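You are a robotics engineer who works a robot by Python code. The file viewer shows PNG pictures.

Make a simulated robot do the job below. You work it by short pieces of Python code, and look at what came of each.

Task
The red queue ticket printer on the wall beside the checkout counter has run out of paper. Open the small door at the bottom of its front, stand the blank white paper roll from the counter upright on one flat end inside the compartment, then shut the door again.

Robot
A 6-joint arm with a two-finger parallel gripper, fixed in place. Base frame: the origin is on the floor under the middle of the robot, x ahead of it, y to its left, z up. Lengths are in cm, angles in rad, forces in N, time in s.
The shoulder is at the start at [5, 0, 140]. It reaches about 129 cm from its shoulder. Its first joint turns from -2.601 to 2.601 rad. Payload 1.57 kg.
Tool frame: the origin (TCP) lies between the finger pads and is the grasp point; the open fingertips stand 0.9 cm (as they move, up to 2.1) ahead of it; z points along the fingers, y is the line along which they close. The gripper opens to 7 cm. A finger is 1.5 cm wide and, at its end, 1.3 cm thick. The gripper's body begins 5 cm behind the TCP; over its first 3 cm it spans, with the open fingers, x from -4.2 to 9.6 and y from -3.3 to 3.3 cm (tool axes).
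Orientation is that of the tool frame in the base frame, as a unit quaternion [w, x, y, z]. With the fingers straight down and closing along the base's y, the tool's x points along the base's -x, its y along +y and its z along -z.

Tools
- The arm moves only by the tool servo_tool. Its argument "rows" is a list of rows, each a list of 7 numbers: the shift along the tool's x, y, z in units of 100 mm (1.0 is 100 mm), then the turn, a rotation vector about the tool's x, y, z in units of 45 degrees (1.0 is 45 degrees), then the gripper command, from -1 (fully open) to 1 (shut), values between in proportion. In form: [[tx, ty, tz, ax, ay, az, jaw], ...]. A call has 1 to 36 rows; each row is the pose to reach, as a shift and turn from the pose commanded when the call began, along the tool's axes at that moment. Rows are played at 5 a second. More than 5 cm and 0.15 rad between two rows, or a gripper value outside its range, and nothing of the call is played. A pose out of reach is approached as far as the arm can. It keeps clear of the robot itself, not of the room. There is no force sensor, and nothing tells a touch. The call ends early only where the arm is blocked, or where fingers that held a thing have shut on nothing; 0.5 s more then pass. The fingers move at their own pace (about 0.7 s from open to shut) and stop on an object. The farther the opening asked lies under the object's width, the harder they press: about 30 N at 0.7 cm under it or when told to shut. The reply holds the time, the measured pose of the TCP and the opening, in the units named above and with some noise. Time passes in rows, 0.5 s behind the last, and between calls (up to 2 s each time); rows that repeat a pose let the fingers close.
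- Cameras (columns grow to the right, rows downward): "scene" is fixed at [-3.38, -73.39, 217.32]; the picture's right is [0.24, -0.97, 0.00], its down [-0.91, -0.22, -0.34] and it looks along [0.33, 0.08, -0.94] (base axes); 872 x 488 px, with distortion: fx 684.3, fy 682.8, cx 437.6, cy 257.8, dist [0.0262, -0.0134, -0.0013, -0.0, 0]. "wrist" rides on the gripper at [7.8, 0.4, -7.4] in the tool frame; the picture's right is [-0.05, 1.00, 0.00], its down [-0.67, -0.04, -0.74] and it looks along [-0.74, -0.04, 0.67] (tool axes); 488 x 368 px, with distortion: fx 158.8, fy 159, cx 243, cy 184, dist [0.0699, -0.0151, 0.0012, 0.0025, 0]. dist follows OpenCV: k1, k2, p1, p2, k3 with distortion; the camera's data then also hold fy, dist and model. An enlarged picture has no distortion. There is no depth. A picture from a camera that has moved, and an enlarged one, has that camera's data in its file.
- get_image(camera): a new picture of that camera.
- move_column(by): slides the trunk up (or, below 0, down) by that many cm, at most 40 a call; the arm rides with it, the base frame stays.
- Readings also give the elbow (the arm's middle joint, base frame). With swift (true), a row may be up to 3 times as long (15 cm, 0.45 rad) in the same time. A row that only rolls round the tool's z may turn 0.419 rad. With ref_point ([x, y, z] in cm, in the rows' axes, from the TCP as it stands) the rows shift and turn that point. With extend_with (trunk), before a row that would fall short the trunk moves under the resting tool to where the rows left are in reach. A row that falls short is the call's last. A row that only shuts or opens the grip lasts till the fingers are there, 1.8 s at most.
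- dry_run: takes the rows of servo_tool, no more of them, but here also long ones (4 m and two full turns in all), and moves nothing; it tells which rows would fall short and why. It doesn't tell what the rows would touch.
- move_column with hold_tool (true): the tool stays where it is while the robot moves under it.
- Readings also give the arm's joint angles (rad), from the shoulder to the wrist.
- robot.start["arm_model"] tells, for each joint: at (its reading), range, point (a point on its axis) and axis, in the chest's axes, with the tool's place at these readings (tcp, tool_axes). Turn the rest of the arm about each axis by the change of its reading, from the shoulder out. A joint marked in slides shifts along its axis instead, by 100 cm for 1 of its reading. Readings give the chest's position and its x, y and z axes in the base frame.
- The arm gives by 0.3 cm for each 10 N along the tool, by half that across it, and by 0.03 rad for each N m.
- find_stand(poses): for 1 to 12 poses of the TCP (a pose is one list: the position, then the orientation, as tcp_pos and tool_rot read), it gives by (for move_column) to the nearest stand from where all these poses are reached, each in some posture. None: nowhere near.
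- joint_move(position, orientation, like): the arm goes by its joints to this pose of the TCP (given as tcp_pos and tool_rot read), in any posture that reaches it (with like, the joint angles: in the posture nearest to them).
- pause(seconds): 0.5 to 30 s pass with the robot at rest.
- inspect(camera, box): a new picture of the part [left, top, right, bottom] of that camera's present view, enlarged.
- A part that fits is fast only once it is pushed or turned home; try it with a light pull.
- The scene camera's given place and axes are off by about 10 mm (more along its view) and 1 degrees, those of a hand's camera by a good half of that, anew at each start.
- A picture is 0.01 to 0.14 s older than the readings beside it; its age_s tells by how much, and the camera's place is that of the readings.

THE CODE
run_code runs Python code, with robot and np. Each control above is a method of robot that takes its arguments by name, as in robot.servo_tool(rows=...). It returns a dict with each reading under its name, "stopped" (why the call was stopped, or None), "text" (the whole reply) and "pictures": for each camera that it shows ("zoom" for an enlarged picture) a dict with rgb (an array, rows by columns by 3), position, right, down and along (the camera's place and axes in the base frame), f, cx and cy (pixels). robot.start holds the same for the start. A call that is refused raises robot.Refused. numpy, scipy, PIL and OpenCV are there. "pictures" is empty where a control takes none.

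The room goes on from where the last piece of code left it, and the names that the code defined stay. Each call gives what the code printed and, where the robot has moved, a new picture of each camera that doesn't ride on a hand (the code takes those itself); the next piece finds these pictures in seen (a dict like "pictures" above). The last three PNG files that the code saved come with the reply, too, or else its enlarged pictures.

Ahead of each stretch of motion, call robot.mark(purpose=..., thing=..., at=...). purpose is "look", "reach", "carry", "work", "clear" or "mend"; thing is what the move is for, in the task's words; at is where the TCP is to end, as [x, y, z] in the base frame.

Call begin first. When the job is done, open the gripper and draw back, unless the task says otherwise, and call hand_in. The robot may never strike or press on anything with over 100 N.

Request:
begin()

```text
The code runs in /workdir/runs/start0.
time: 0.0
tcp_pos: [34.19, -58.16, 121.37]
tool_rot: [0.001, 0.0, 1.0, 0.001]
finger_gap: 6.96
joint angles: [1.105, 0.0, 0.096, 0.075, 0.0, -1.571, -1.105]
elbow: [29.76, -49.0, 140.02]
trunk travel left (down, up): [-89.5, 7.5]
chest position: [-0.0, 0.02, 139.99]
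chest axes: [[1.0, 0.0, 0.0001], [0.0, 1.0, 0.0], [-0.0001, 0.0, 1.0]]
at 0 s; pictures: scene
```

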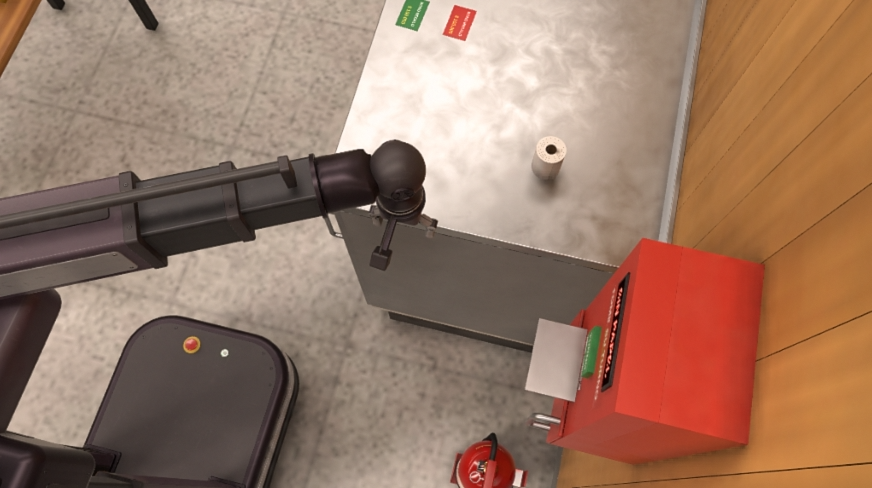

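```python
import pprint
s=robot.start
for k,v in s.items():
    if k!='pictures': print(k, v)
for k,v in s['pictures'].items():
    print(k,{a:b for a,b in v.items() if a!='rgb'})
from PIL import Image
w=robot.get_image(camera='wrist')
p=w['pictures']['wrist']; print({a:b for a,b in p.items() if a!='rgb'})
Image.fromarray(p['rgb']).resize((976,736),Image.LANCZOS).save('w.png')
z=robot.inspect(camera='scene',box=[480,280,680,480]); print(z['text'])
Image.fromarray(z['pictures']['zoom']['rgb']).save('z1.png')
z2=robot.inspect(camera='scene',box=[500,115,600,205])
Image.fromarray(z2['pictures']['zoom']['rgb']).save('z2.png')
```

```text
stopped None
text time: 0.0
tcp_pos: [34.19, -58.16, 121.37]
tool_rot: [0.001, 0.0, 1.0, 0.001]
finger_gap: 6.96
joint angles: [1.105, 0.0, 0.096, 0.075, 0.0, -1.571, -1.105]
elbow: [29.76, -49.0, 140.02]
trunk travel left (down, up): [-89.5, 7.5]
chest position: [-0.0, 0.02, 139.99]
chest axes: [[1.0, 0.0, 0.0001], [0.0, 1.0, 0.0], [-0.0001, 0.0, 1.0]]
time 0.0
tcp_pos [34.19, -58.16, 121.37]
tool_rot [0.001, 0.0, 1.0, 0.001]
finger_gap 6.96
joint angles [1.105, 0.0, 0.096, 0.075, 0.0, -1.571, -1.105]
elbow [29.76, -49.0, 140.02]
trunk travel left (down, up) [-89.5, 7.5]
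chest position [-0.0, 0.02, 139.99]
chest axes [[1.0, 0.0, 0.0001], [0.0, 1.0, 0.0], [-0.0001, 0.0, 1.0]]
arm_model {'at': [1.10444, 0.00017, 0.09564, 0.07522, -0.00017, -1.5708, -1.10427], 'range': [[-2.56563, 2.56563], [0.0, 0.0], [0.0, 0.31416], [0.0, 0.31416], [-2.86234, 2.86234], [-2.00713, 2.00713], [-3.00197, 3.00197]], 'point': [[5.02, 0.0, -10.99], [5.02, 0.0, 0.01], [25.51, -40.7, 0.01], [29.8, -49.21, 0.01], [29.8, -49.21, 0.01], [34.3, -58.14, 0.01], [34.3, -58.14, -6.49]], 'axis': [[-0.0001, 0.0, -1.0], [0.0, 0.0, 0.0], [0.4497, -0.8932, 0.0], [0.4497, -0.8932, 0.0], [0.4497, -0.8932, 0.0], [-0.8932, -0.4497, 0.0002], [-0.0002, 0.0, -1.0]], 'slides': [False, False, True, True, False, False, False], 'tcp': [34.29, -58.14, -18.6], 'tool_axes': [[-1.0, 0.0, 0.0002], [0.0, 1.0, 0.0], [-0.0002, 0.0, -1.0]]}
scene {'position': array([ -3.38, -73.39, 217.32]), 'right': array([ 0.2385, -0.9711,  0.    ]), 'down': array([-0.9126, -0.2242, -0.3418]), 'along': array([ 0.3319,  0.0815, -0.9398]), 'f': 684.3, 'cx': 437.6, 'cy': 257.8, 'fy': 682.8, 'dist': array([ 0.0262, -0.0134, -0.0013, -0.    ,  0.    ]), 'model': 'radial', 'age_s': 0.122}
wrist {'position': array([ 26.46, -57.76, 128.62]), 'right': array([ 0.0534,  0.9986, -0.0013]), 'down': array([ 0.6667, -0.0347,  0.7445]), 'along': array([ 0.7434, -0.0407, -0.6675]), 'f': 158.8, 'cx': 243.0, 'cy': 184.0, 'fy': 159.0, 'dist': array([ 0.0699, -0.0151,  0.0012,  0.0025,  0.    ]), 'model': 'radial', 'age_s': 0.019}
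{'position': array([ 26.46, -57.76, 128.62]), 'right': array([ 0.0534,  0.9986, -0.0013]), 'down': array([ 0.6667, -0.0347,  0.7445]), 'along': array([ 0.7434, -0.0407, -0.6675]), 'f': 158.8, 'cx': 243.0, 'cy': 184.0, 'fy': 159.0, 'dist': array([ 0.0699, -0.0151,  0.0012,  0.0025,  0.    ]), 'model': 'radial', 'age_s': 0.019}
2.43 times; it has an f, cx and cy of its own
at 0 s; pictures: w.png, z1.png, z2.png
```

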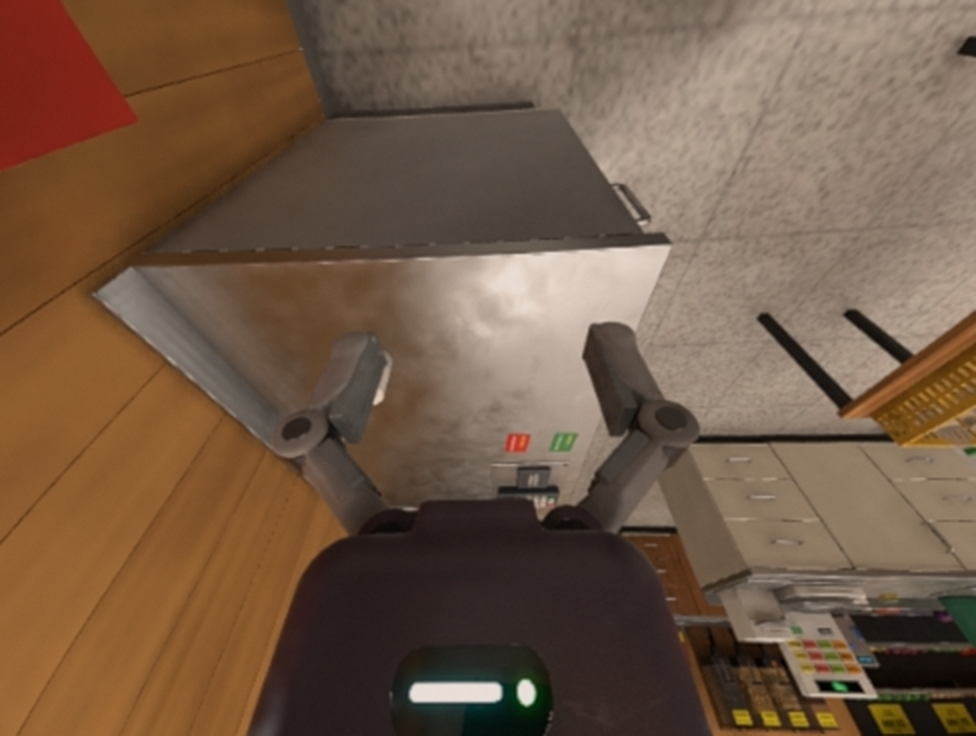

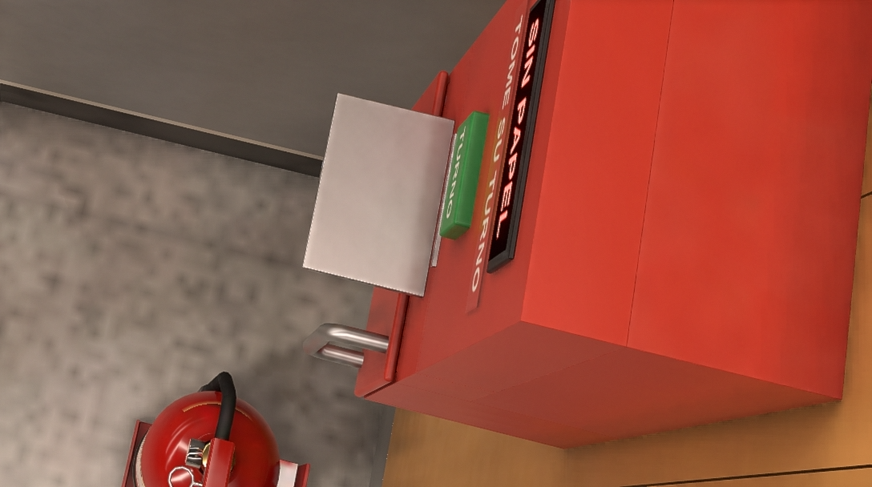

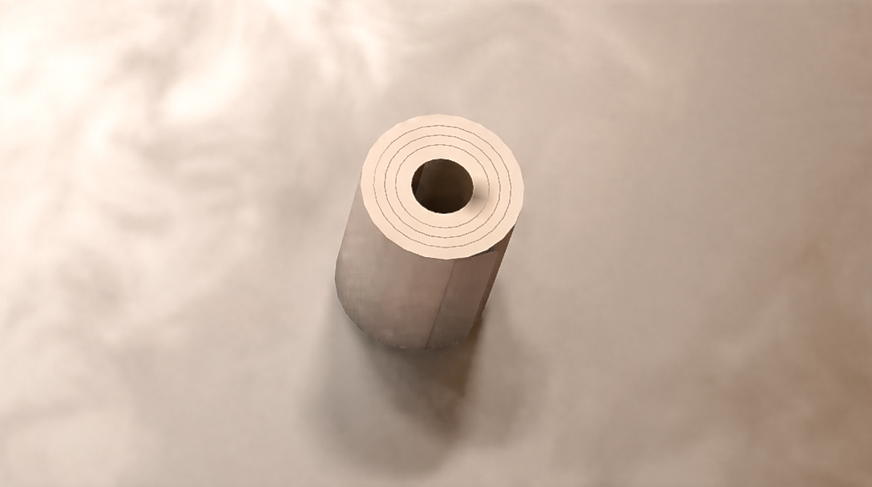

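```python
import cv2
from scipy.spatial.transform import Rotation as Rot
def ray(p,u,v):
    f=p['f']; fy=p.get('fy',f)
    K=np.array([[f,0,p['cx']],[0,fy,p['cy']],[0,0,1.]])
    d=p.get('dist'); d=np.zeros(5) if d is None else np.array(d,float)
    x,y=cv2.undistortPointsIter(np.array([[[u,v]]],float),K,d,None,None,(3,100,1e-9))[0,0]
    r=p['right']*x+p['down']*y+p['along']
    return np.array(p['position'],float), r/np.linalg.norm(r)
def proj(p,X):
    X=np.atleast_2d(np.array(X,float))-p['position']
    C=np.stack([X@p['right'],X@p['down'],X@p['along']],1)
    f=p['f']; fy=p.get('fy',f)
    K=np.array([[f,0,p['cx']],[0,fy,p['cy']],[0,0,1.]])
    d=p.get('dist'); d=np.zeros(5) if d is None else np.array(d,float)
    return cv2.projectPoints(C,np.zeros(3),np.zeros(3),K,d)[0][:,0]
def onplane(p,u,v,ax,val):
    o,r=ray(p,u,v); return o+r*(val-o[ax])/r[ax]
def tri(*obs):
    A=np.zeros((3,3));b=np.zeros(3);R=[]
    for p,u,v in obs:
        o,r=ray(p,u,v);M=np.eye(3)-np.outer(r,r);A+=M;b+=M@o;R.append((o,M))
    X=np.linalg.solve(A,b)
    return X.round(2),[round(float(np.linalg.norm(M@(X-o))),2) for o,M in R]
np.set_printoptions(precision=3,suppress=True)
S0=s['pictures']['scene']; W0=p
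def zoom(cam,box,name):
    z=robot.inspect(camera=cam,box=box)['pictures']['zoom']; Image.fromarray(z['rgb']).save(name); return z
Za=zoom('scene',[520,380,600,460],'za.png')
Zb=zoom('wrist',[0,0,160,160],'zb.png')
Zc=zoom('scene',[300,130,460,250],'zc.png')
print('counter corner',tri((S0,325,205),(W0,335,122)))
print('counter back corner',tri((S0,660,277),(W0,67,133)))
```

```text
counter corner (array([ 45.46, -38.5 ,  94.17]), [0.13, 0.13])
counter back corner (array([  48.2 , -105.79,   88.98]), [0.24, 0.24])
at 0 s; pictures: za.png, zb.png, zc.png
```

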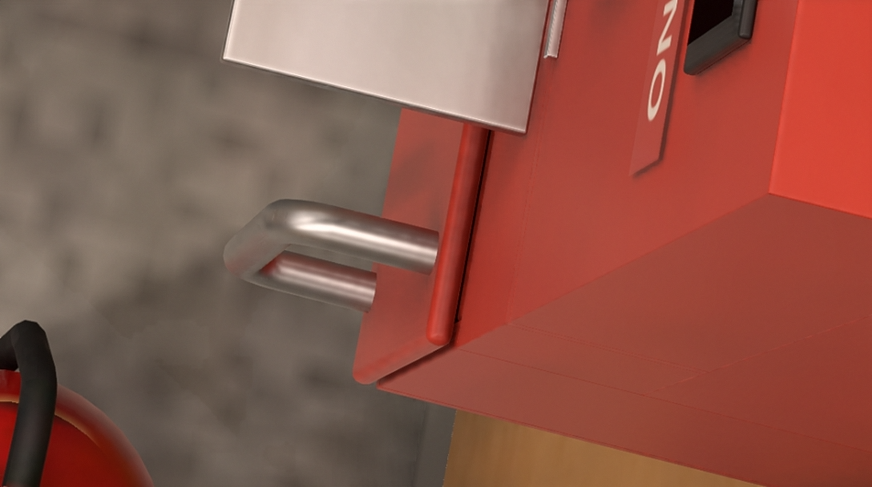

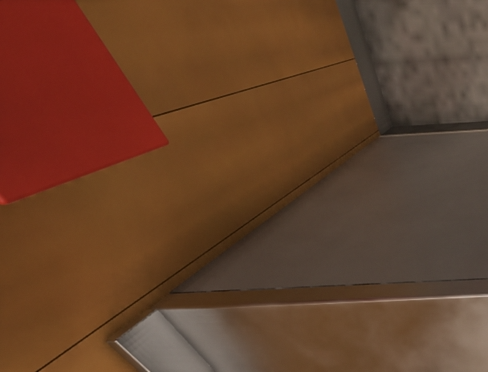

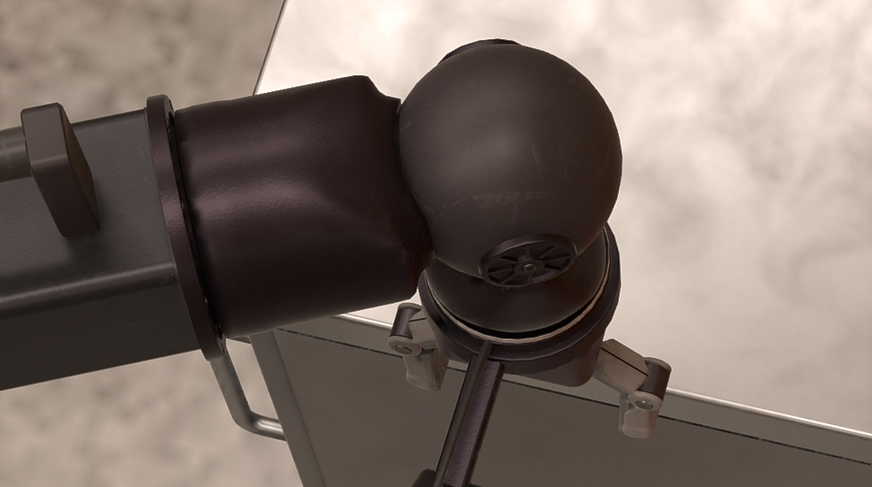

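```python
def z2s(z,u,v): return (z,u,v)
def vert(o1,o2):
    a,r=ray(*o1); b,q=ray(*o2)
    t=np.linalg.solve(np.array([r[:2],-q[:2]]).T,(b-a)[:2]); return a+t[0]*r,b+t[1]*q
print('rear +x edge',vert((S0,764,264),(Zb,168,144)))
print('front +x edge',vert((S0,642,238),(Zb,3,203)))
print('floor wall', onplane(Zb,385,133,2,0), onplane(Zb,335,0,2,0),onplane(Za,412,480,2,0),onplane(Za,428,410,2,0))
for h in (125,130,135,140,145):
    print(h,[onplane(S0,u,v,2,h) for u,v in [(764,264),(642,238),(616,412),(748,444)]])
for h in (88,90,92,94):
    print(h,[onplane(S0,u,v,2,h) for u,v in [(386,0),(337,148),(438,227),(615,266)]],[onplane(W0,u,v,2,h) for u,v in [(335,122),(67,133)]])
Image.fromarray(S0['rgb']).resize((1744,976),Image.LANCZOS).save('s.png')
```

```text
rear +x edge (array([  36.134, -107.91 ,  131.97 ]), array([  36.134, -107.91 ,   70.62 ]))
front +x edge (array([ 32.642, -90.293, 139.285]), array([ 32.642, -90.293, 104.439]))
floor wall [  48.675 -108.712    0.   ] [  24.543 -110.073    0.   ] [  18.516 -105.195    0.   ] [  22.05  -105.364    0.   ]
125 [array([  39.36 , -110.729,  125.   ]), array([ 39.236, -93.387, 125.   ]), array([ 13.704, -93.512, 125.   ]), array([  13.755, -110.712,  125.   ])]
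130 [array([  37.045, -108.707,  130.   ]), array([ 36.928, -92.304, 130.   ]), array([ 12.779, -92.422, 130.   ]), array([  12.827, -108.691,  130.   ])]
135 [array([  34.731, -106.685,  135.   ]), array([ 34.619, -91.221, 135.   ]), array([ 11.854, -91.332, 135.   ]), array([  11.899, -106.669,  135.   ])]
140 [array([  32.416, -104.662,  140.   ]), array([ 32.311, -90.138, 140.   ]), array([ 10.928, -90.242, 140.   ]), array([  10.971, -104.648,  140.   ])]
145 [array([  30.101, -102.64 ,  145.   ]), array([ 30.003, -89.055, 145.   ]), array([ 10.003, -89.153, 145.   ]), array([  10.043, -102.627,  145.   ])]
88 [array([101.306, -35.359,  88.   ]), array([ 61.409, -35.394,  88.   ]), array([ 48.829, -60.653,  88.   ]), array([ 49.038, -97.028,  88.   ])] [array([ 48.721, -34.993,  88.   ]), array([  48.462, -106.912,   88.   ])]
90 [array([ 99.687, -35.947,  90.   ]), array([ 60.407, -35.981,  90.   ]), array([ 48.022, -60.85 ,  90.   ]), array([ 48.227, -96.663,  90.   ])] [array([ 47.625, -36.114,  90.   ]), array([  47.378, -104.492,   90.   ])]
92 [array([ 98.068, -36.535,  92.   ]), array([ 59.405, -36.569,  92.   ]), array([ 47.215, -61.047,  92.   ]), array([ 47.416, -96.297,  92.   ])] [array([ 46.529, -37.235,  92.   ]), array([  46.295, -102.072,   92.   ])]
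94 [array([ 96.449, -37.123,  94.   ]), array([ 58.403, -37.157,  94.   ]), array([ 46.407, -61.244,  94.   ]), array([ 46.606, -95.932,  94.   ])] [array([ 45.433, -38.356,  94.   ]), array([ 45.212, -99.652,  94.   ])]
at 0 s; pictures: s.png
```

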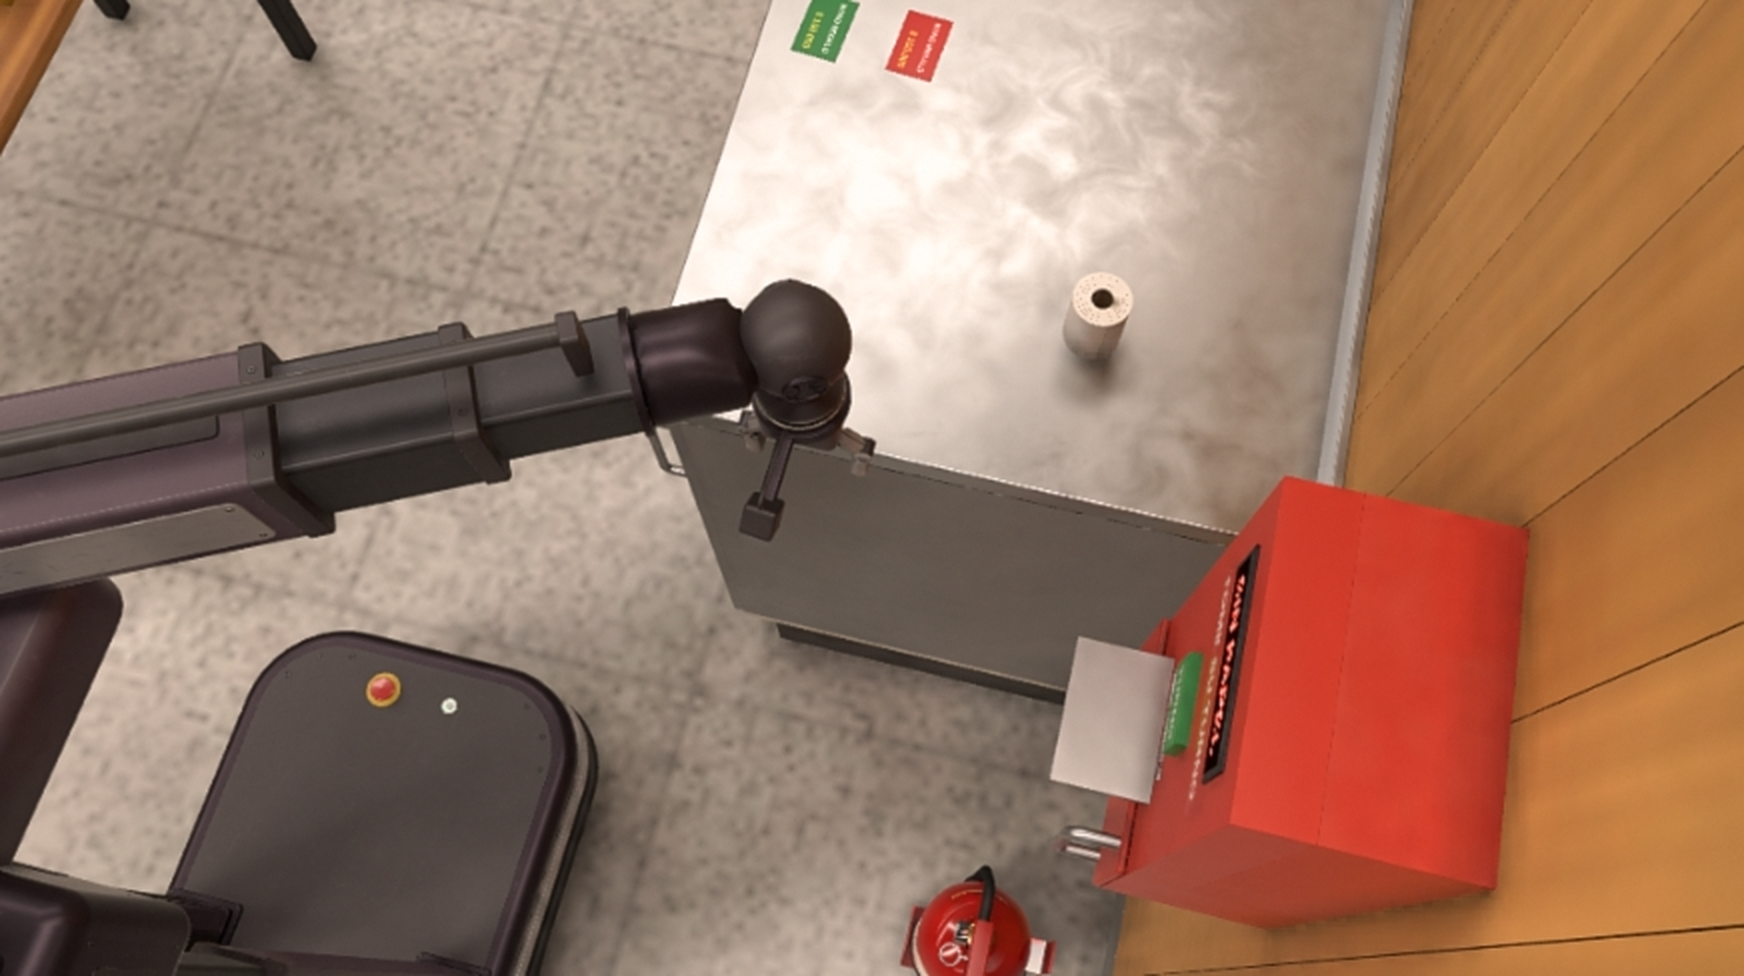

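```python
Z1=z['pictures']['zoom']; Z2=z2['pictures']['zoom']
print('door top +x corner',tri((Z1,442,72),(Zb,3,203)))
for yf in (-90.5,-91.5,-92.5):
    print('--- front',yf)
    print('top corners',onplane(Za,771,194,1,yf),onplane(S0,642,238,1,yf))
    print('bottom -x',onplane(Za,380,388,1,yf))
    yd=yf+1.3
    print('door -x top/bot',onplane(Za,428,338,1,yd),onplane(Za,354,378,1,yd),'+x top',onplane(Z1,440,72,1,yd))
    print('wrist door +x bot/top',onplane(Zb,168,144,1,yd),onplane(Zb,3,203,1,yd))
    a=onplane(Za,436,252,1,yd); b=onplane(Za,374,292,1,yd)
    print('handle feet',a,b, 'bar',onplane(Za,282,220,2,a[2]),onplane(Za,240,260,2,b[2]))
    a=onplane(Z1,423,296,1,yf); b=onplane(Z1,454,121,1,yf)
    print('tray',a,b,onplane(Z1,304,266,0,a[0]),onplane(Z1,338,94,0,b[0]))
for u,v in[(442,186),(361,186),(524,186)]:
    print([onplane(Z2,u,v,2,h) for h in (96,98,100)])
print(onplane(Z2,412,280,2,90),onplane(Z2,335,275,2,90),onplane(Z2,400,348,2,90))
print(robot.dry_run(rows=[[0,0,1.0,0,0,0,-1]])['text'])
print(robot.dry_run(rows=[[0,0,.2,0,0,0,-1]])['text'])
```

```text
door top +x corner (array([ 32.78, -89.72, 104.96]), [0.26, 0.26])
--- front -90.5
top corners [ 11.206 -90.5   138.422] [ 33.082 -90.5   138.33 ]
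bottom -x [ 11.685 -90.5    90.963]
door -x top/bot [ 11.203 -89.2   107.686] [ 11.313 -89.2    94.881] +x top [ 32.097 -89.2   107.788]
wrist door +x bot/top [ 32.524 -89.2    92.259] [ 32.434 -89.2   105.252]
handle feet [ 13.575 -89.2   106.372] [ 13.679 -89.2    95.749] bar [ 13.422 -85.146 106.372] [ 13.644 -85.323  95.749]
tray [ 16.734 -90.5   108.883] [ 28.582 -90.5   109.012] [ 16.734 -82.662 109.195] [ 28.582 -82.65  108.944]
--- front -91.5
top corners [ 12.059 -91.5   133.811] [ 35.213 -91.5   133.713]
bottom -x [ 12.566 -91.5    83.578]
door -x top/bot [ 12.125 -90.2   100.752] [ 12.242 -90.2    87.136] +x top [ 34.341 -90.2   100.86 ]
wrist door +x bot/top [ 32.717 -90.2    91.102] [ 32.624 -90.2   104.509]
handle feet [ 14.647 -90.2    99.355] [ 14.758 -90.2    88.059] bar [ 14.484 -85.89   99.355] [ 14.721 -86.077  88.059]
tray [ 17.91  -91.5   102.545] [ 30.45  -91.5   102.682] [ 17.91  -83.204 102.876] [ 30.45  -83.191 102.61 ]
--- front -92.5
top corners [ 12.911 -92.5   129.2  ] [ 37.344 -92.5   129.097]
bottom -x [ 13.446 -92.5    76.193]
door -x top/bot [ 13.048 -91.2    93.818] [ 13.172 -91.2    79.392] +x top [ 36.585 -91.2    93.932]
wrist door +x bot/top [ 32.91  -91.2    89.946] [ 32.814 -91.2   103.765]
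handle feet [ 15.719 -91.2    92.337] [ 15.837 -91.2    80.369] bar [ 15.547 -86.633  92.337] [ 15.797 -86.832  80.369]
tray [ 19.085 -92.5    96.207] [ 32.318 -92.5    96.352] [ 19.085 -83.746  96.557] [ 32.318 -83.732  96.275]
[array([ 67.303, -79.395,  96.   ]), array([ 66.138, -79.296,  98.   ]), array([ 64.973, -79.197, 100.   ])]
[array([ 66.588, -76.485,  96.   ]), array([ 65.435, -76.434,  98.   ]), array([ 64.281, -76.383, 100.   ])]
[array([ 68.027, -82.341,  96.   ]), array([ 66.849, -82.194,  98.   ]), array([ 65.672, -82.046, 100.   ])]
[ 66.505 -79.321  90.   ] [ 66.01  -76.404  90.   ] [ 63.539 -79.417  90.   ]
would fall short: row 1 (row 1: the arm can't take that pose from this posture; short by 9.9 cm and 0.0 rad; the last pose is in reach with the trunk moved by -10.0 cm; with extend_with the robot looks for a place from which the rows are in reach)
would fall short: row 1 (row 1: the arm can't take that pose from this posture; short by 2.0 cm and 0.0 rad; no clear posture reaches the last pose from here; with extend_with the robot looks for a place from which the rows are in reach)
at 0 s; pictures: scene
```

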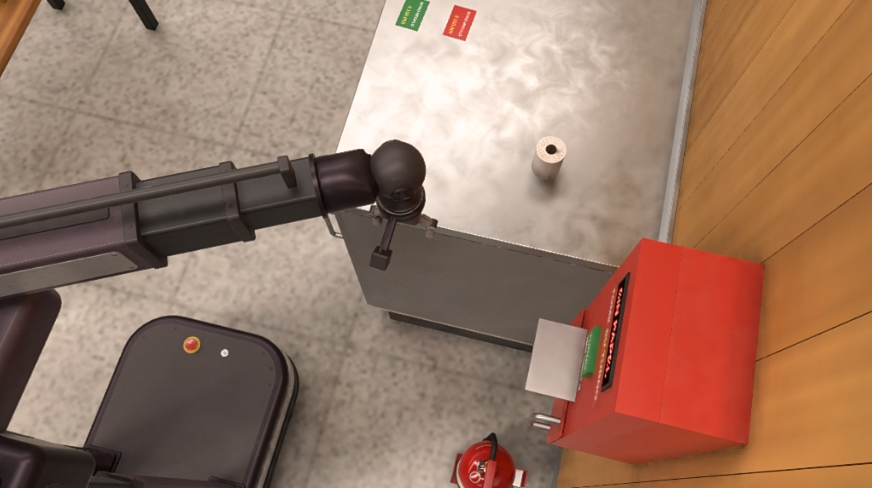

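```python
AM=s['arm_model']
def fk(q,cz):
    R=np.eye(3);t=np.zeros(3)
    for i in range(7):
        d=q[i]-AM['at'][i];a=np.array(AM['axis'][i]);pt=np.array(AM['point'][i])
        if np.linalg.norm(a)<.5: continue
        a=a/np.linalg.norm(a)
        if AM['slides'][i]: Ri=np.eye(3);ti=a*100*d
        else: Ri=Rot.from_rotvec(a*d).as_matrix();ti=pt-Ri@pt
        t=t+R@ti;R=R@Ri
    return R@np.array(AM['tcp'])+t+[0,0,cz], R@np.array(AM['tool_axes']).T
def Rh(head,roll=0):
    h=np.radians(head);zt=np.array([np.cos(h),np.sin(h),0]);xt=np.array([0,0,1.])
    return np.array([xt,np.cross(zt,xt),zt]).T@Rot.from_rotvec([0,0,np.radians(roll)]).as_matrix()
def quat(R):
    x,y,z_,w_=Rot.from_matrix(R).as_quat();return [float(w_),float(x),float(y),float(z_)]
def Rq(q): return Rot.from_quat([q[1],q[2],q[3],q[0]]).as_matrix()
def ikh(x,y,head,roll=0):
    h=np.radians(head);wx,wy=x-18.6*np.cos(h)-5.02,y-18.6*np.sin(h)
    a=np.arctan2(wy,wx);r=np.hypot(wx,wy);e=(r-48.01)/100
    return [-a,0,e/2,e/2,-np.pi/2,(h-a),-np.pi/2+np.radians(roll)]
for a in [(14,-74,-90),(37,-71,-148),(66,-79,-70),(22,-95,-90,180)]:
    q=ikh(*a);P,R=fk(q,100);print(np.array(q),P,np.abs(R-Rh(*a[2:])).max())
print(robot.find_stand(poses=[[14,-74,100]+quat(Rh(-90)),[13.8,-85.4,100]+quat(Rh(-90)),[37,-71,100]+quat(Rh(-148))])['text'])
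print(robot.find_stand(poses=[[66,-79,96]+quat(Rh(-70)),[22,-95,96]+quat(Rh(-90,180))])['text'])
Zd=zoom('scene',[0,120,330,330],'zd.png')
Ze=zoom('scene',[555,295,615,335],'ze.png')
```

```text
[ 1.41   0.     0.041  0.041 -1.571 -0.161 -1.571] [ 14.008 -74.009 100.015] 0.00014029453165272673
[ 0.908  0.     0.148  0.148 -1.571 -1.675 -1.571] [ 36.999 -71.001 100.012] 0.00012051290169481163
[ 0.845  0.     0.171  0.171 -1.571 -0.377 -1.571] [ 66.011 -79.004 100.01 ] 0.00013274353370197283
[ 1.352  0.     0.151  0.151 -1.571 -0.219  1.571] [ 22.009 -95.008 100.   ] 0.00013838238309592514
by: -40.0
by: None
at 0 s; pictures: scene, zd.png, ze.png
```

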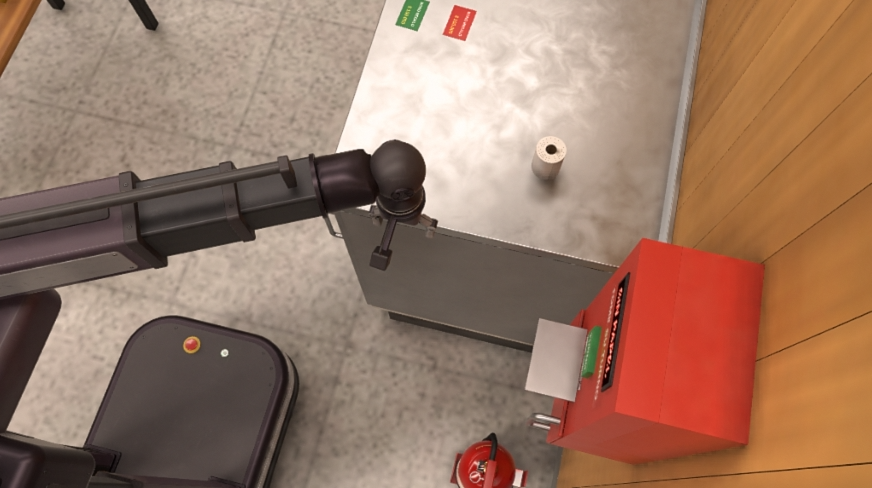

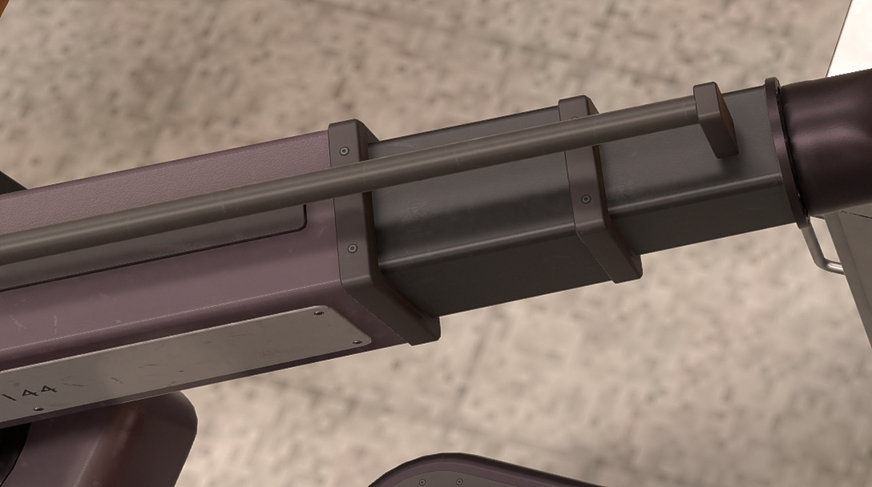

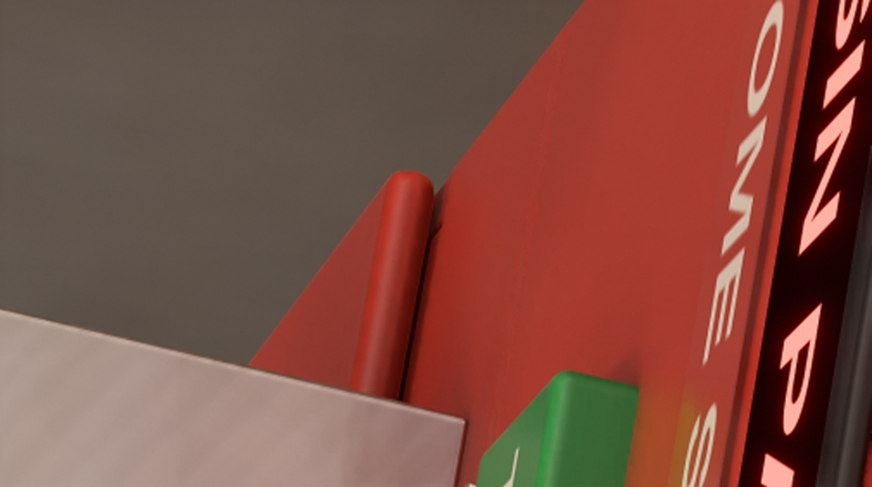

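```python
for zz in (95,96,97.5,100):
    print(zz,robot.find_stand(poses=[[66,-79,zz]+quat(Rh(-70))])['text'],robot.find_stand(poses=[[22,-95,zz]+quat(Rh(-90,180))])['text'])
def mkrows(P0,R0,poses):
    return [list(map(float,R0.T@(np.array(P)-P0)/10))+list(map(float,Rot.from_matrix(R0.T@R).as_rotvec()/(np.pi/4)))+[float(j)] for P,R,j in poses]
q0=np.array(AM['at']);q1=np.array(ikh(14,-75,-90))
P0,R0=fk(q0,140)
N=16
poses=[fk(q0+(q1-q0)*t,140)+(-1,) for t in np.linspace(0,1,N+1)[1:]]
print(robot.dry_run(rows=mkrows(P0,R0,poses))['text'])
for P,R,j in poses: print(P,R[:,2],P+R@[7.8,0,-7.4])
```

```text
95 by: None by: None
96 by: None by: None
97.5 by: None by: None
100 by: -40.0 by: -40.0
every row is in reach
[ 32.019 -60.509 121.562] [-0.05  -0.122 -0.991] [ 24.601 -59.695 129.302]
[ 29.718 -62.775 122.042] [-0.102 -0.24  -0.966] [ 22.723 -61.187 130.052]
[ 27.437 -64.904 122.823] [-0.153 -0.352 -0.924] [ 20.9   -62.589 131.04 ]
[ 25.228 -66.868 123.879] [-0.201 -0.456 -0.867] [ 19.174 -63.875 132.245]
[ 23.138 -68.644 125.173] [-0.243 -0.553 -0.797] [ 17.585 -65.023 133.637]
[ 21.21  -70.217 126.66 ] [-0.277 -0.639 -0.717] [ 16.168 -66.02  135.179]
[ 19.478 -71.576 128.288] [-0.3   -0.716 -0.63 ] [ 14.956 -66.855 136.824]
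[ 17.971 -72.719 130.003] [-0.313 -0.783 -0.538] [ 13.97  -67.523 138.523]
[ 16.706 -73.647 131.743] [-0.312 -0.84  -0.444] [ 13.225 -68.025 140.221]
[ 15.691 -74.367 133.45 ] [-0.299 -0.887 -0.353] [ 12.727 -68.366 141.864]
[ 14.923 -74.888 135.064] [-0.274 -0.924 -0.266] [ 12.471 -68.553 143.398]
[ 14.389 -75.225 136.53 ] [-0.236 -0.953 -0.187] [ 12.442 -68.598 144.77 ]
[ 14.067 -75.39  137.797] [-0.188 -0.975 -0.119] [ 12.618 -68.513 145.935]
[ 13.923 -75.4   138.822] [-0.131 -0.989 -0.064] [ 12.965 -68.312 146.85 ]
[ 13.919 -75.269 139.57 ] [-0.068 -0.997 -0.024] [ 13.444 -68.007 147.484]
[ 14.008 -75.009 140.015] [-0. -1.  0.] [ 14.009 -67.609 147.815]
at 0 s; pictures: scene
```

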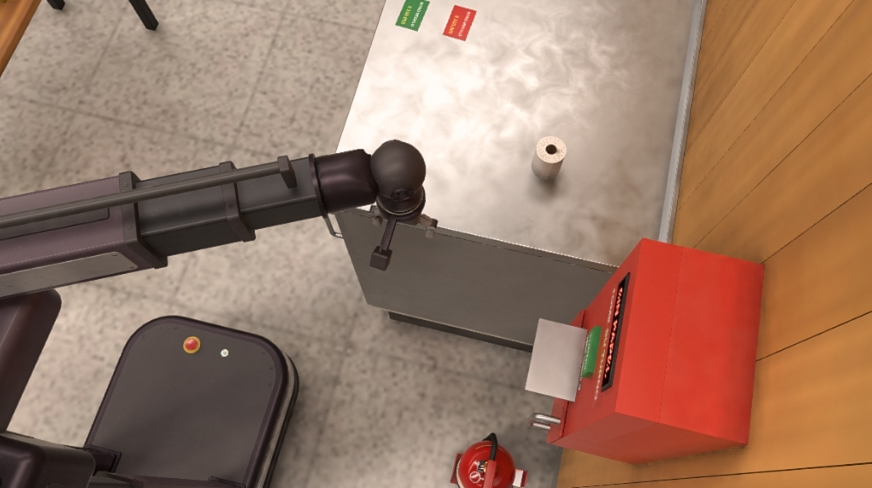

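```python
def jaw(g): return float(np.clip(1-2*g/7,-1,1))
def wr(name=None):
    p=robot.get_image(camera='wrist')['pictures']['wrist']
    if name: Image.fromarray(p['rgb']).resize((1464,1104),Image.LANCZOS).save(name)
    return p
robot.mark(purpose='reach',thing='small door of the ticket printer',at=[14,-75,100])
q1=np.array(ikh(14,-75,-91))
ts=np.linspace(0,1,17)[1:]
poses=[fk(q0+(q1-q0)*t,140)+(jaw(7-2.8*t),) for t in ts]
r=robot.servo_tool(rows=mkrows(P0,R0,poses));print(r['text'])
CP,CR=poses[-1][0].copy(),poses[-1][1].copy()
W1=wr('w1.png')
if r['stopped'] is None and np.linalg.norm(np.array(r['tcp_pos'])-CP)<1:
    r=robot.move_column(by=-40);print(r['text']);CP[2]-=40
    W2=wr('w2.png')
```

```text
time: 3.6
tcp_pos: [13.94, -75.05, 139.95]
tool_rot: [-0.504, -0.496, 0.504, -0.495]
finger_gap: 4.22
joint angles: [1.408, 0.0, 0.056, 0.037, -1.557, -0.178, -1.585]
elbow: [12.66, -46.45, 140.14]
joints allow a turn about the tool's z of: [4.538, -1.396]
trunk travel left (down, up): [-89.5, 7.5]
chest position: [-0.02, 0.02, 139.96]
chest axes: [[1.0, 0.0, 0.0003], [0.0, 1.0, 0.0], [-0.0003, 0.0, 1.0]]
time: 8.5
tcp_pos: [13.91, -74.97, 100.09]
tool_rot: [-0.503, -0.496, 0.505, -0.496]
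finger_gap: 4.22
joint angles: [1.408, 0.0, 0.056, 0.037, -1.557, -0.178, -1.581]
elbow: [12.52, -46.53, 99.87]
trunk travel left (down, up): [-49.5, 47.5]
chest position: [0.04, 0.08, 100.01]
chest axes: [[1.0, 0.0, 0.0002], [0.0, 1.0, 0.0001], [-0.0002, -0.0001, 1.0]]
at 9 s; pictures: scene, w1.png, w2.png
```

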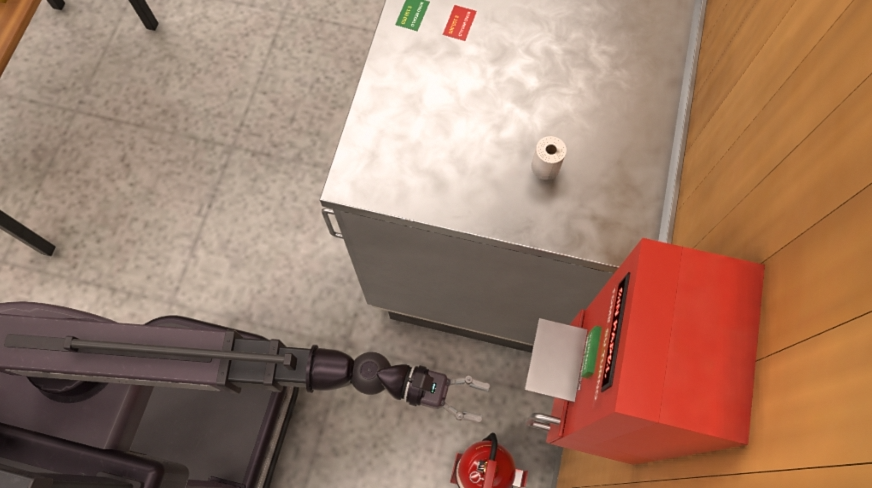

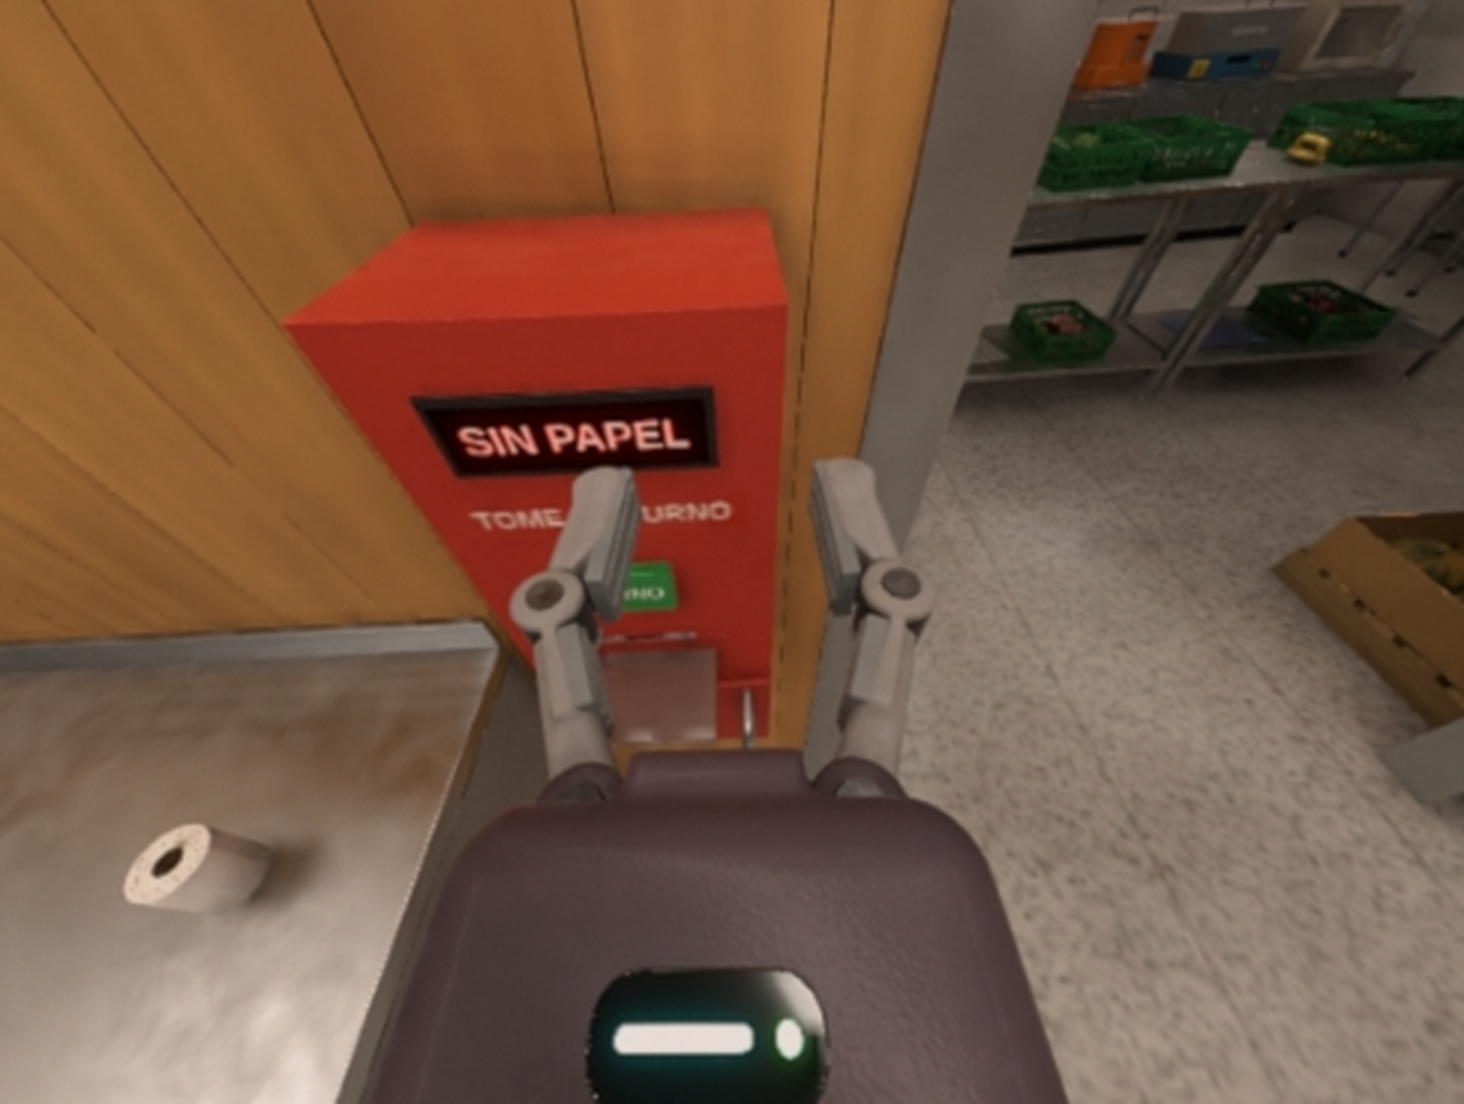

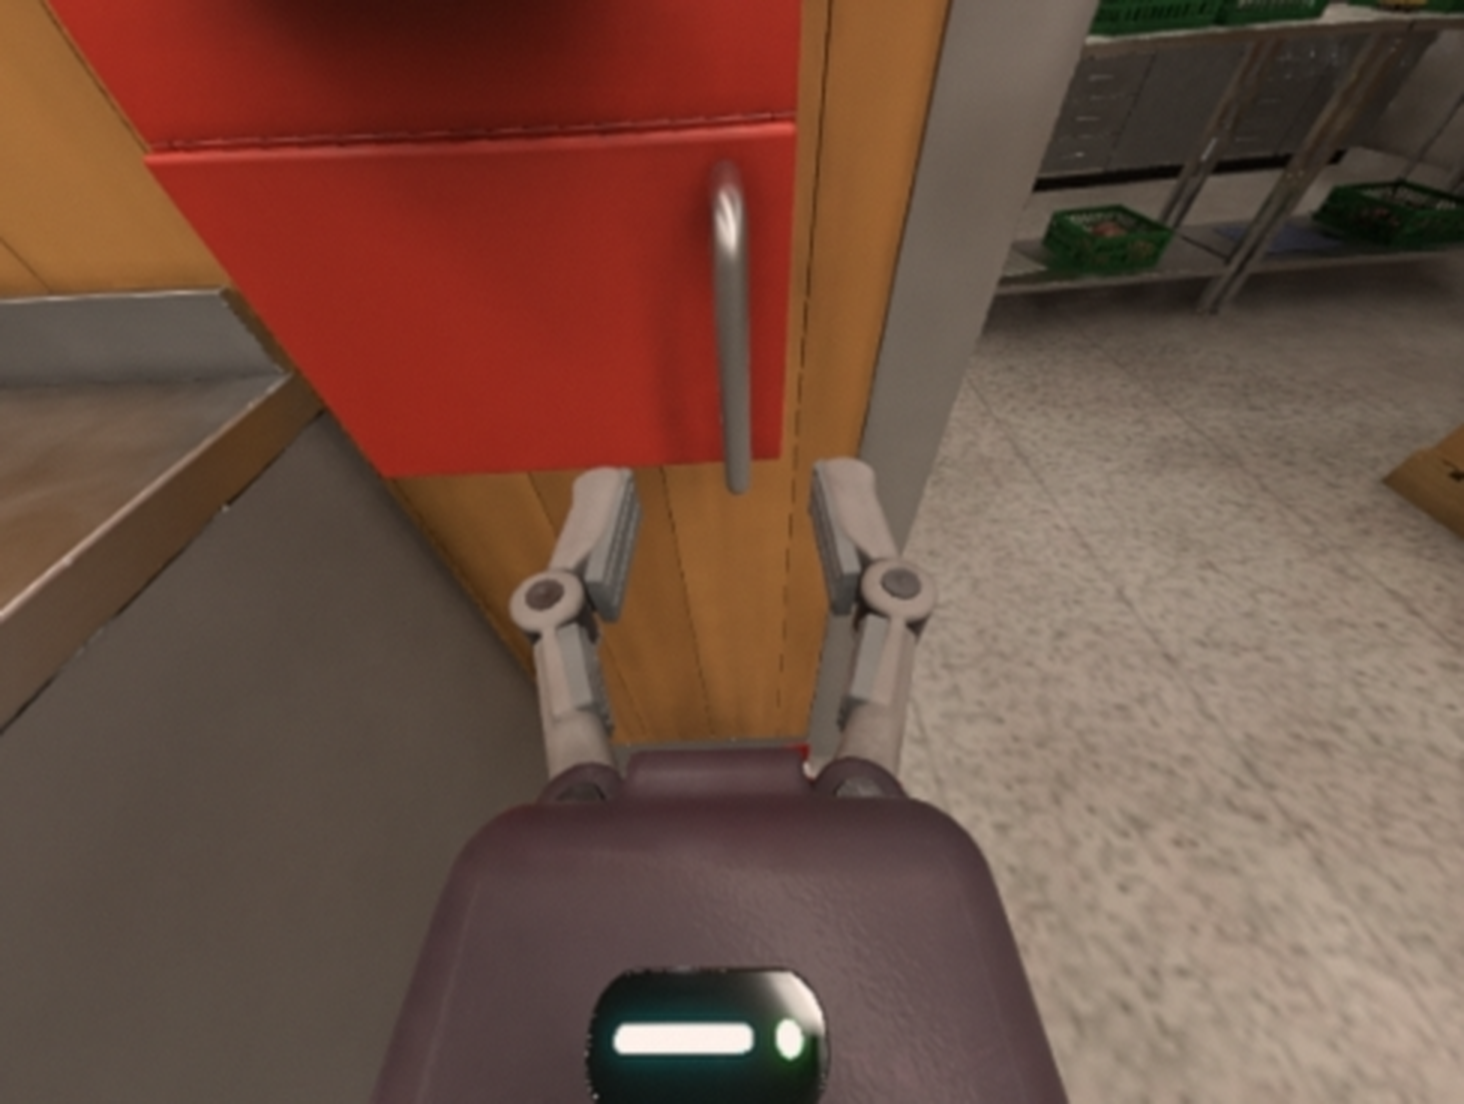

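```python
def o3(p,U,V): return (p,(U+.5)/3-.5,(V+.5)/3-.5)
def o2(p,U,V): return (p,(U+.5)/2-.5,(V+.5)/2-.5)
OBS={
'top_f-':[(Za,771,194),o3(W1,788,304)],
'top_f+':[o2(S0,1286,476),o3(W1,285,324)],
'top_b-':[o2(S0,1496,888),o3(W1,768,210)],
'top_b+':[o2(S0,1529,528),o3(W1,414,226)],
'door_t-':[(Za,429,340),o3(W2,795,127),o3(W1,769,684)],
'door_b-':[(Za,354,380),o3(W2,780,458),o3(W1,768,737)],
'door_t+':[(Ze,392,172),o3(W2,146,161),(Zb,3,203)],
'door_b+':[o3(W2,385,478),(Zb,168,144)],
'roll':[(Z2,442,186),o3(W1,168,863)],
'tray_b-':[(Za,526,133),o3(W1,716,649)],
'tray_f-':[(Za,222,59),o3(W1,716,738)],
'cnt_corner':[(S0,321,199.5),o2(W0,670,245)],
'h_top':[(Za,282,220),o3(W2,729,225)],
'h_bot':[(Za,240,260),o3(W2,738,480)],
'h_foot':[(Za,436,252),o3(W2,725,172),o3(W1,747,692)],
}
for k,v in OBS.items(): print(k,tri(*v))
Zf=zoom('scene',[400,355,560,445],'zf.png')
Rm=Rq(r['tool_rot']);Pm=np.array(r['tcp_pos'])
print(proj(Zf,[Pm+Rm@[0,y,1.7] for y in(-2.1,2.1)]),proj(Zf,Pm+Rm@[7.8,.4,-7.4]))
print(proj(W2,[Pm+Rm@[.75,y,1.7] for y in(-2.1,2.1)])*3+1)
print(proj(S0,[34.3,-58.14,140]),proj(Zc,[34.3,-58.14,140]),proj(S0,Pm+Rm@[0,0,-18.6]))
Zg=zoom('scene',[330,345,430,405],'zg.png');print(proj(Zg,Pm+Rm@[0,0,-18.6]))
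```

```text
top_f- (array([ 11.18, -90.4 , 138.94]), [0.07, 0.07])
top_f+ (array([ 33.08, -90.2 , 139.16]), [0.38, 0.38])
top_b- (array([  11.2 , -105.06,  138.92]), [0.01, 0.01])
top_b+ (array([  33.43, -104.9 ,  139.03]), [0.54, 0.54])
door_t- (array([ 11.56, -89.41, 104.64]), [0.26, 0.29, 0.39])
door_b- (array([ 11.66, -89.48,  91.16]), [0.21, 0.25, 0.32])
door_t+ (array([ 32.88, -89.46, 104.98]), [0.22, 0.29, 0.39])
door_b+ (array([ 32.62, -88.86,  92.15]), [0.35, 0.35])
roll (array([ 66.24, -78.7 ,  98.25]), [0.62, 0.62])
tray_b- (array([ 16.66, -90.52, 109.1 ]), [0.01, 0.01])
tray_f- (array([ 16.69, -82.59, 108.73]), [0.03, 0.03])
cnt_corner (array([ 48.17, -35.99,  89.56]), [0.25, 0.25])
h_top (array([ 13.77, -85.47, 103.24]), [0.13, 0.13])
h_bot (array([ 13.9 , -85.57,  93.1 ]), [0.11, 0.11])
h_foot (array([ 13.9 , -89.26, 103.67]), [0.34, 0.23, 0.4])
[[456.191 209.45 ]
 [424.823 341.345]] [[152.786 172.608]]
[[640.071 469.811]
 [821.1   461.506]]
[[391.45  167.797]] [[482.18  153.147]] [[365.658 375.301]]
[[319.679 246.04 ]]
at 9 s; pictures: zf.png, zg.png
```

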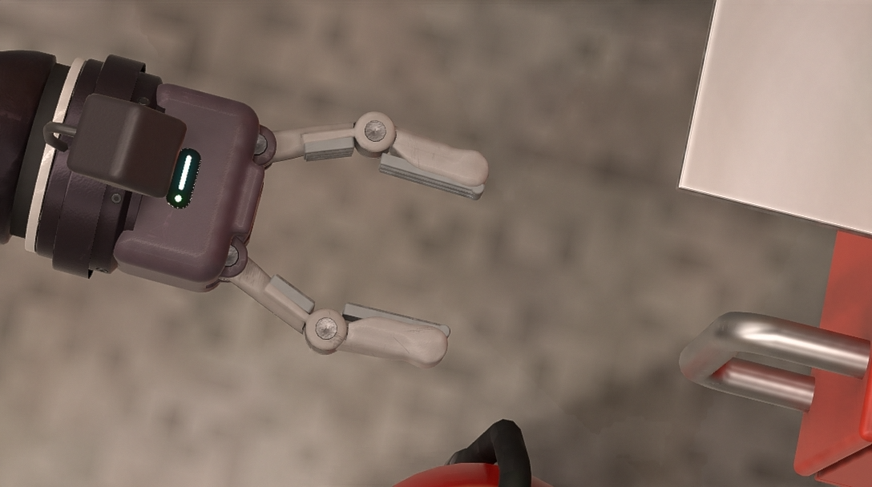

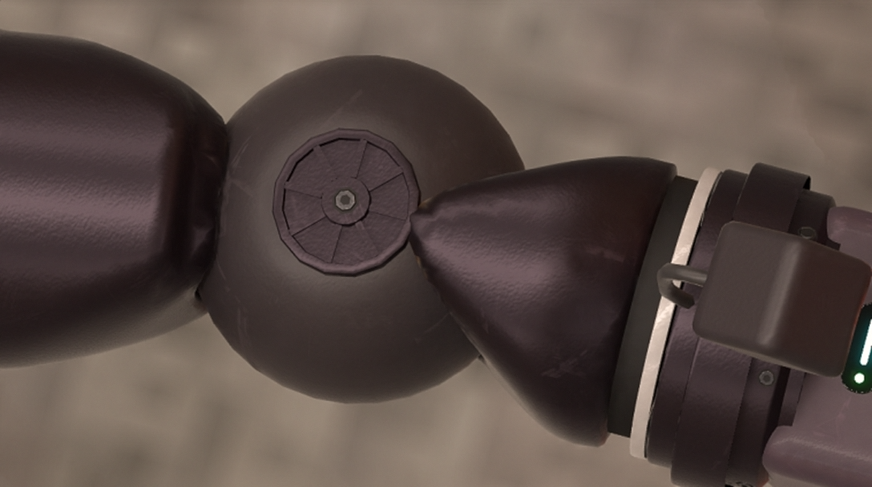

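```python
from scipy.optimize import least_squares
def is_scene(p): return p['position'][2]>200
def corr(p,x=None):
    if x is None: x=XC
    d=x[:6] if is_scene(p) else x[6:12]
    B=np.array([p['right'],p['down'],p['along']]).T
    B2=B@Rot.from_rotvec(d[3:]).as_matrix()
    q=dict(p);q['position']=p['position']+B@d[:3];q['right'],q['down'],q['along']=B2.T
    return q
KNOWN=[((Zg,363,229),Pm+Rm@[0,0,-18.6]),((Zc,510,160),np.array([34.3,-58.14,140]))]
OBS['fl']=[(Zf,375,130),o3(W2,544,594)]
OBS['fr']=[(Zf,326,329),o3(W2,901,583)]
SYM=[('fl','fr',Pm.copy(),Rm.copy())]
EQ=[('top_f-','top_f+',2),('top_f-','top_b-',2),('top_f+','top_b+',2),('door_t-','door_t+',2),('door_b-','door_b+',2),('door_t-','door_b-',0),('door_t-','door_b-',1),('door_t+','door_b+',0),('door_t+','door_b+',1),('h_top','h_bot',0),('h_top','h_bot',1)]
def bundle():
    global XC,PT
    names=list(OBS)
    def loc(o):
        p,u,v=o;_,d=ray(p,u,v);B=np.array([p['right'],p['down'],p['along']]).T
        return p['position'],B,B.T@d,is_scene(p)
    L={k:[loc(o) for o in OBS[k]] for k in names};LK=[(loc(o),X) for o,X in KNOWN]
    def res(x):
        out=list(x[:3]/[.7,.7,1.2])+list(x[3:6]/.012)+list(x[6:9]/.4)+list(x[9:12]/.007)
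        Rs=Rot.from_rotvec(x[3:6]).as_matrix();Rw=Rot.from_rotvec(x[9:12]).as_matrix()
        P=dict(zip(names,x[12:].reshape(-1,3)))
        def e(l,X):
            o,B,d,sc=l;o=o+B@(x[:3] if sc else x[6:9]);d=B@(Rs if sc else Rw)@d
            v=X-o;n=np.linalg.norm(v)
            return list(np.cross(d,v)/np.hypot(.08,n*(.0008 if sc else .004)))
        for k in names:
            for l in L[k]: out+=e(l,P[k])
        for l,X in LK: out+=e(l,X)
        for a,b,i in EQ: out.append((P[a][i]-P[b][i])/.07)
        for a,b,Pm_,Rm_ in SYM:
            A=Rm_.T@(P[a]-Pm_);Bb=Rm_.T@(P[b]-Pm_)
            out+=[(A[0]-Bb[0])/.05,(A[1]+Bb[1])/.1,(A[2]-Bb[2])/.05,(A[0]-.8)/.2]
        return np.array(out)
    x0=np.concatenate([np.zeros(12)]+[tri(*OBS[k])[0] for k in names])
    so=least_squares(res,x0,loss='soft_l1',x_scale='jac');XC=so.x[:12];PT=dict(zip(names,so.x[12:].reshape(-1,3)))
    print('cost',so.cost,XC)
    for k in names: print(k,PT[k],tri(*[(corr(p),u,v) for p,u,v in OBS[k]])[1])
bundle()
print(Rm.T@(PT['fl']-Pm))
```

```text
cost 6.211341461264881 [-0.592 -0.737 -1.071 -0.007 -0.002 -0.002  0.086  0.024  0.026  0.004
  0.011 -0.001]
top_f- [ 10.944 -89.968 139.164] [0.03, 0.03]
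top_f+ [ 32.861 -89.92  139.162] [0.02, 0.02]
top_b- [  10.991 -104.783  139.161] [0.11, 0.11]
top_b+ [  33.051 -104.714  139.155] [0.19, 0.19]
door_t- [ 11.091 -89.205 104.809] [0.05, 0.06, 0.11]
door_b- [ 11.091 -89.205  91.532] [0.04, 0.03, 0.07]
door_t+ [ 32.75  -89.157 104.808] [0.12, 0.1, 0.03]
door_b+ [ 32.75  -89.163  91.532] [0.03, 0.03]
roll [ 66.009 -78.593  97.733] [0.04, 0.04]
tray_b- [ 16.018 -89.844 110.508] [0.01, 0.01]
tray_f- [ 15.956 -81.901 110.812] [0.03, 0.03]
cnt_corner [ 48.139 -34.905  88.782] [0.03, 0.03]
h_top [ 13.414 -85.002 103.355] [0.0, 0.0]
h_bot [ 13.42  -85.011  93.583] [0.03, 0.03]
h_foot [ 13.461 -89.071 103.838] [0.1, 0.02, 0.1]
fl [ 17.123 -73.079 100.941] [0.03, 0.03]
fr [ 10.753 -72.975 100.929] [0.0, 0.0]
[ 0.841 -3.184 -1.944]
at 9 s; pictures: none, as the robot has not moved
```

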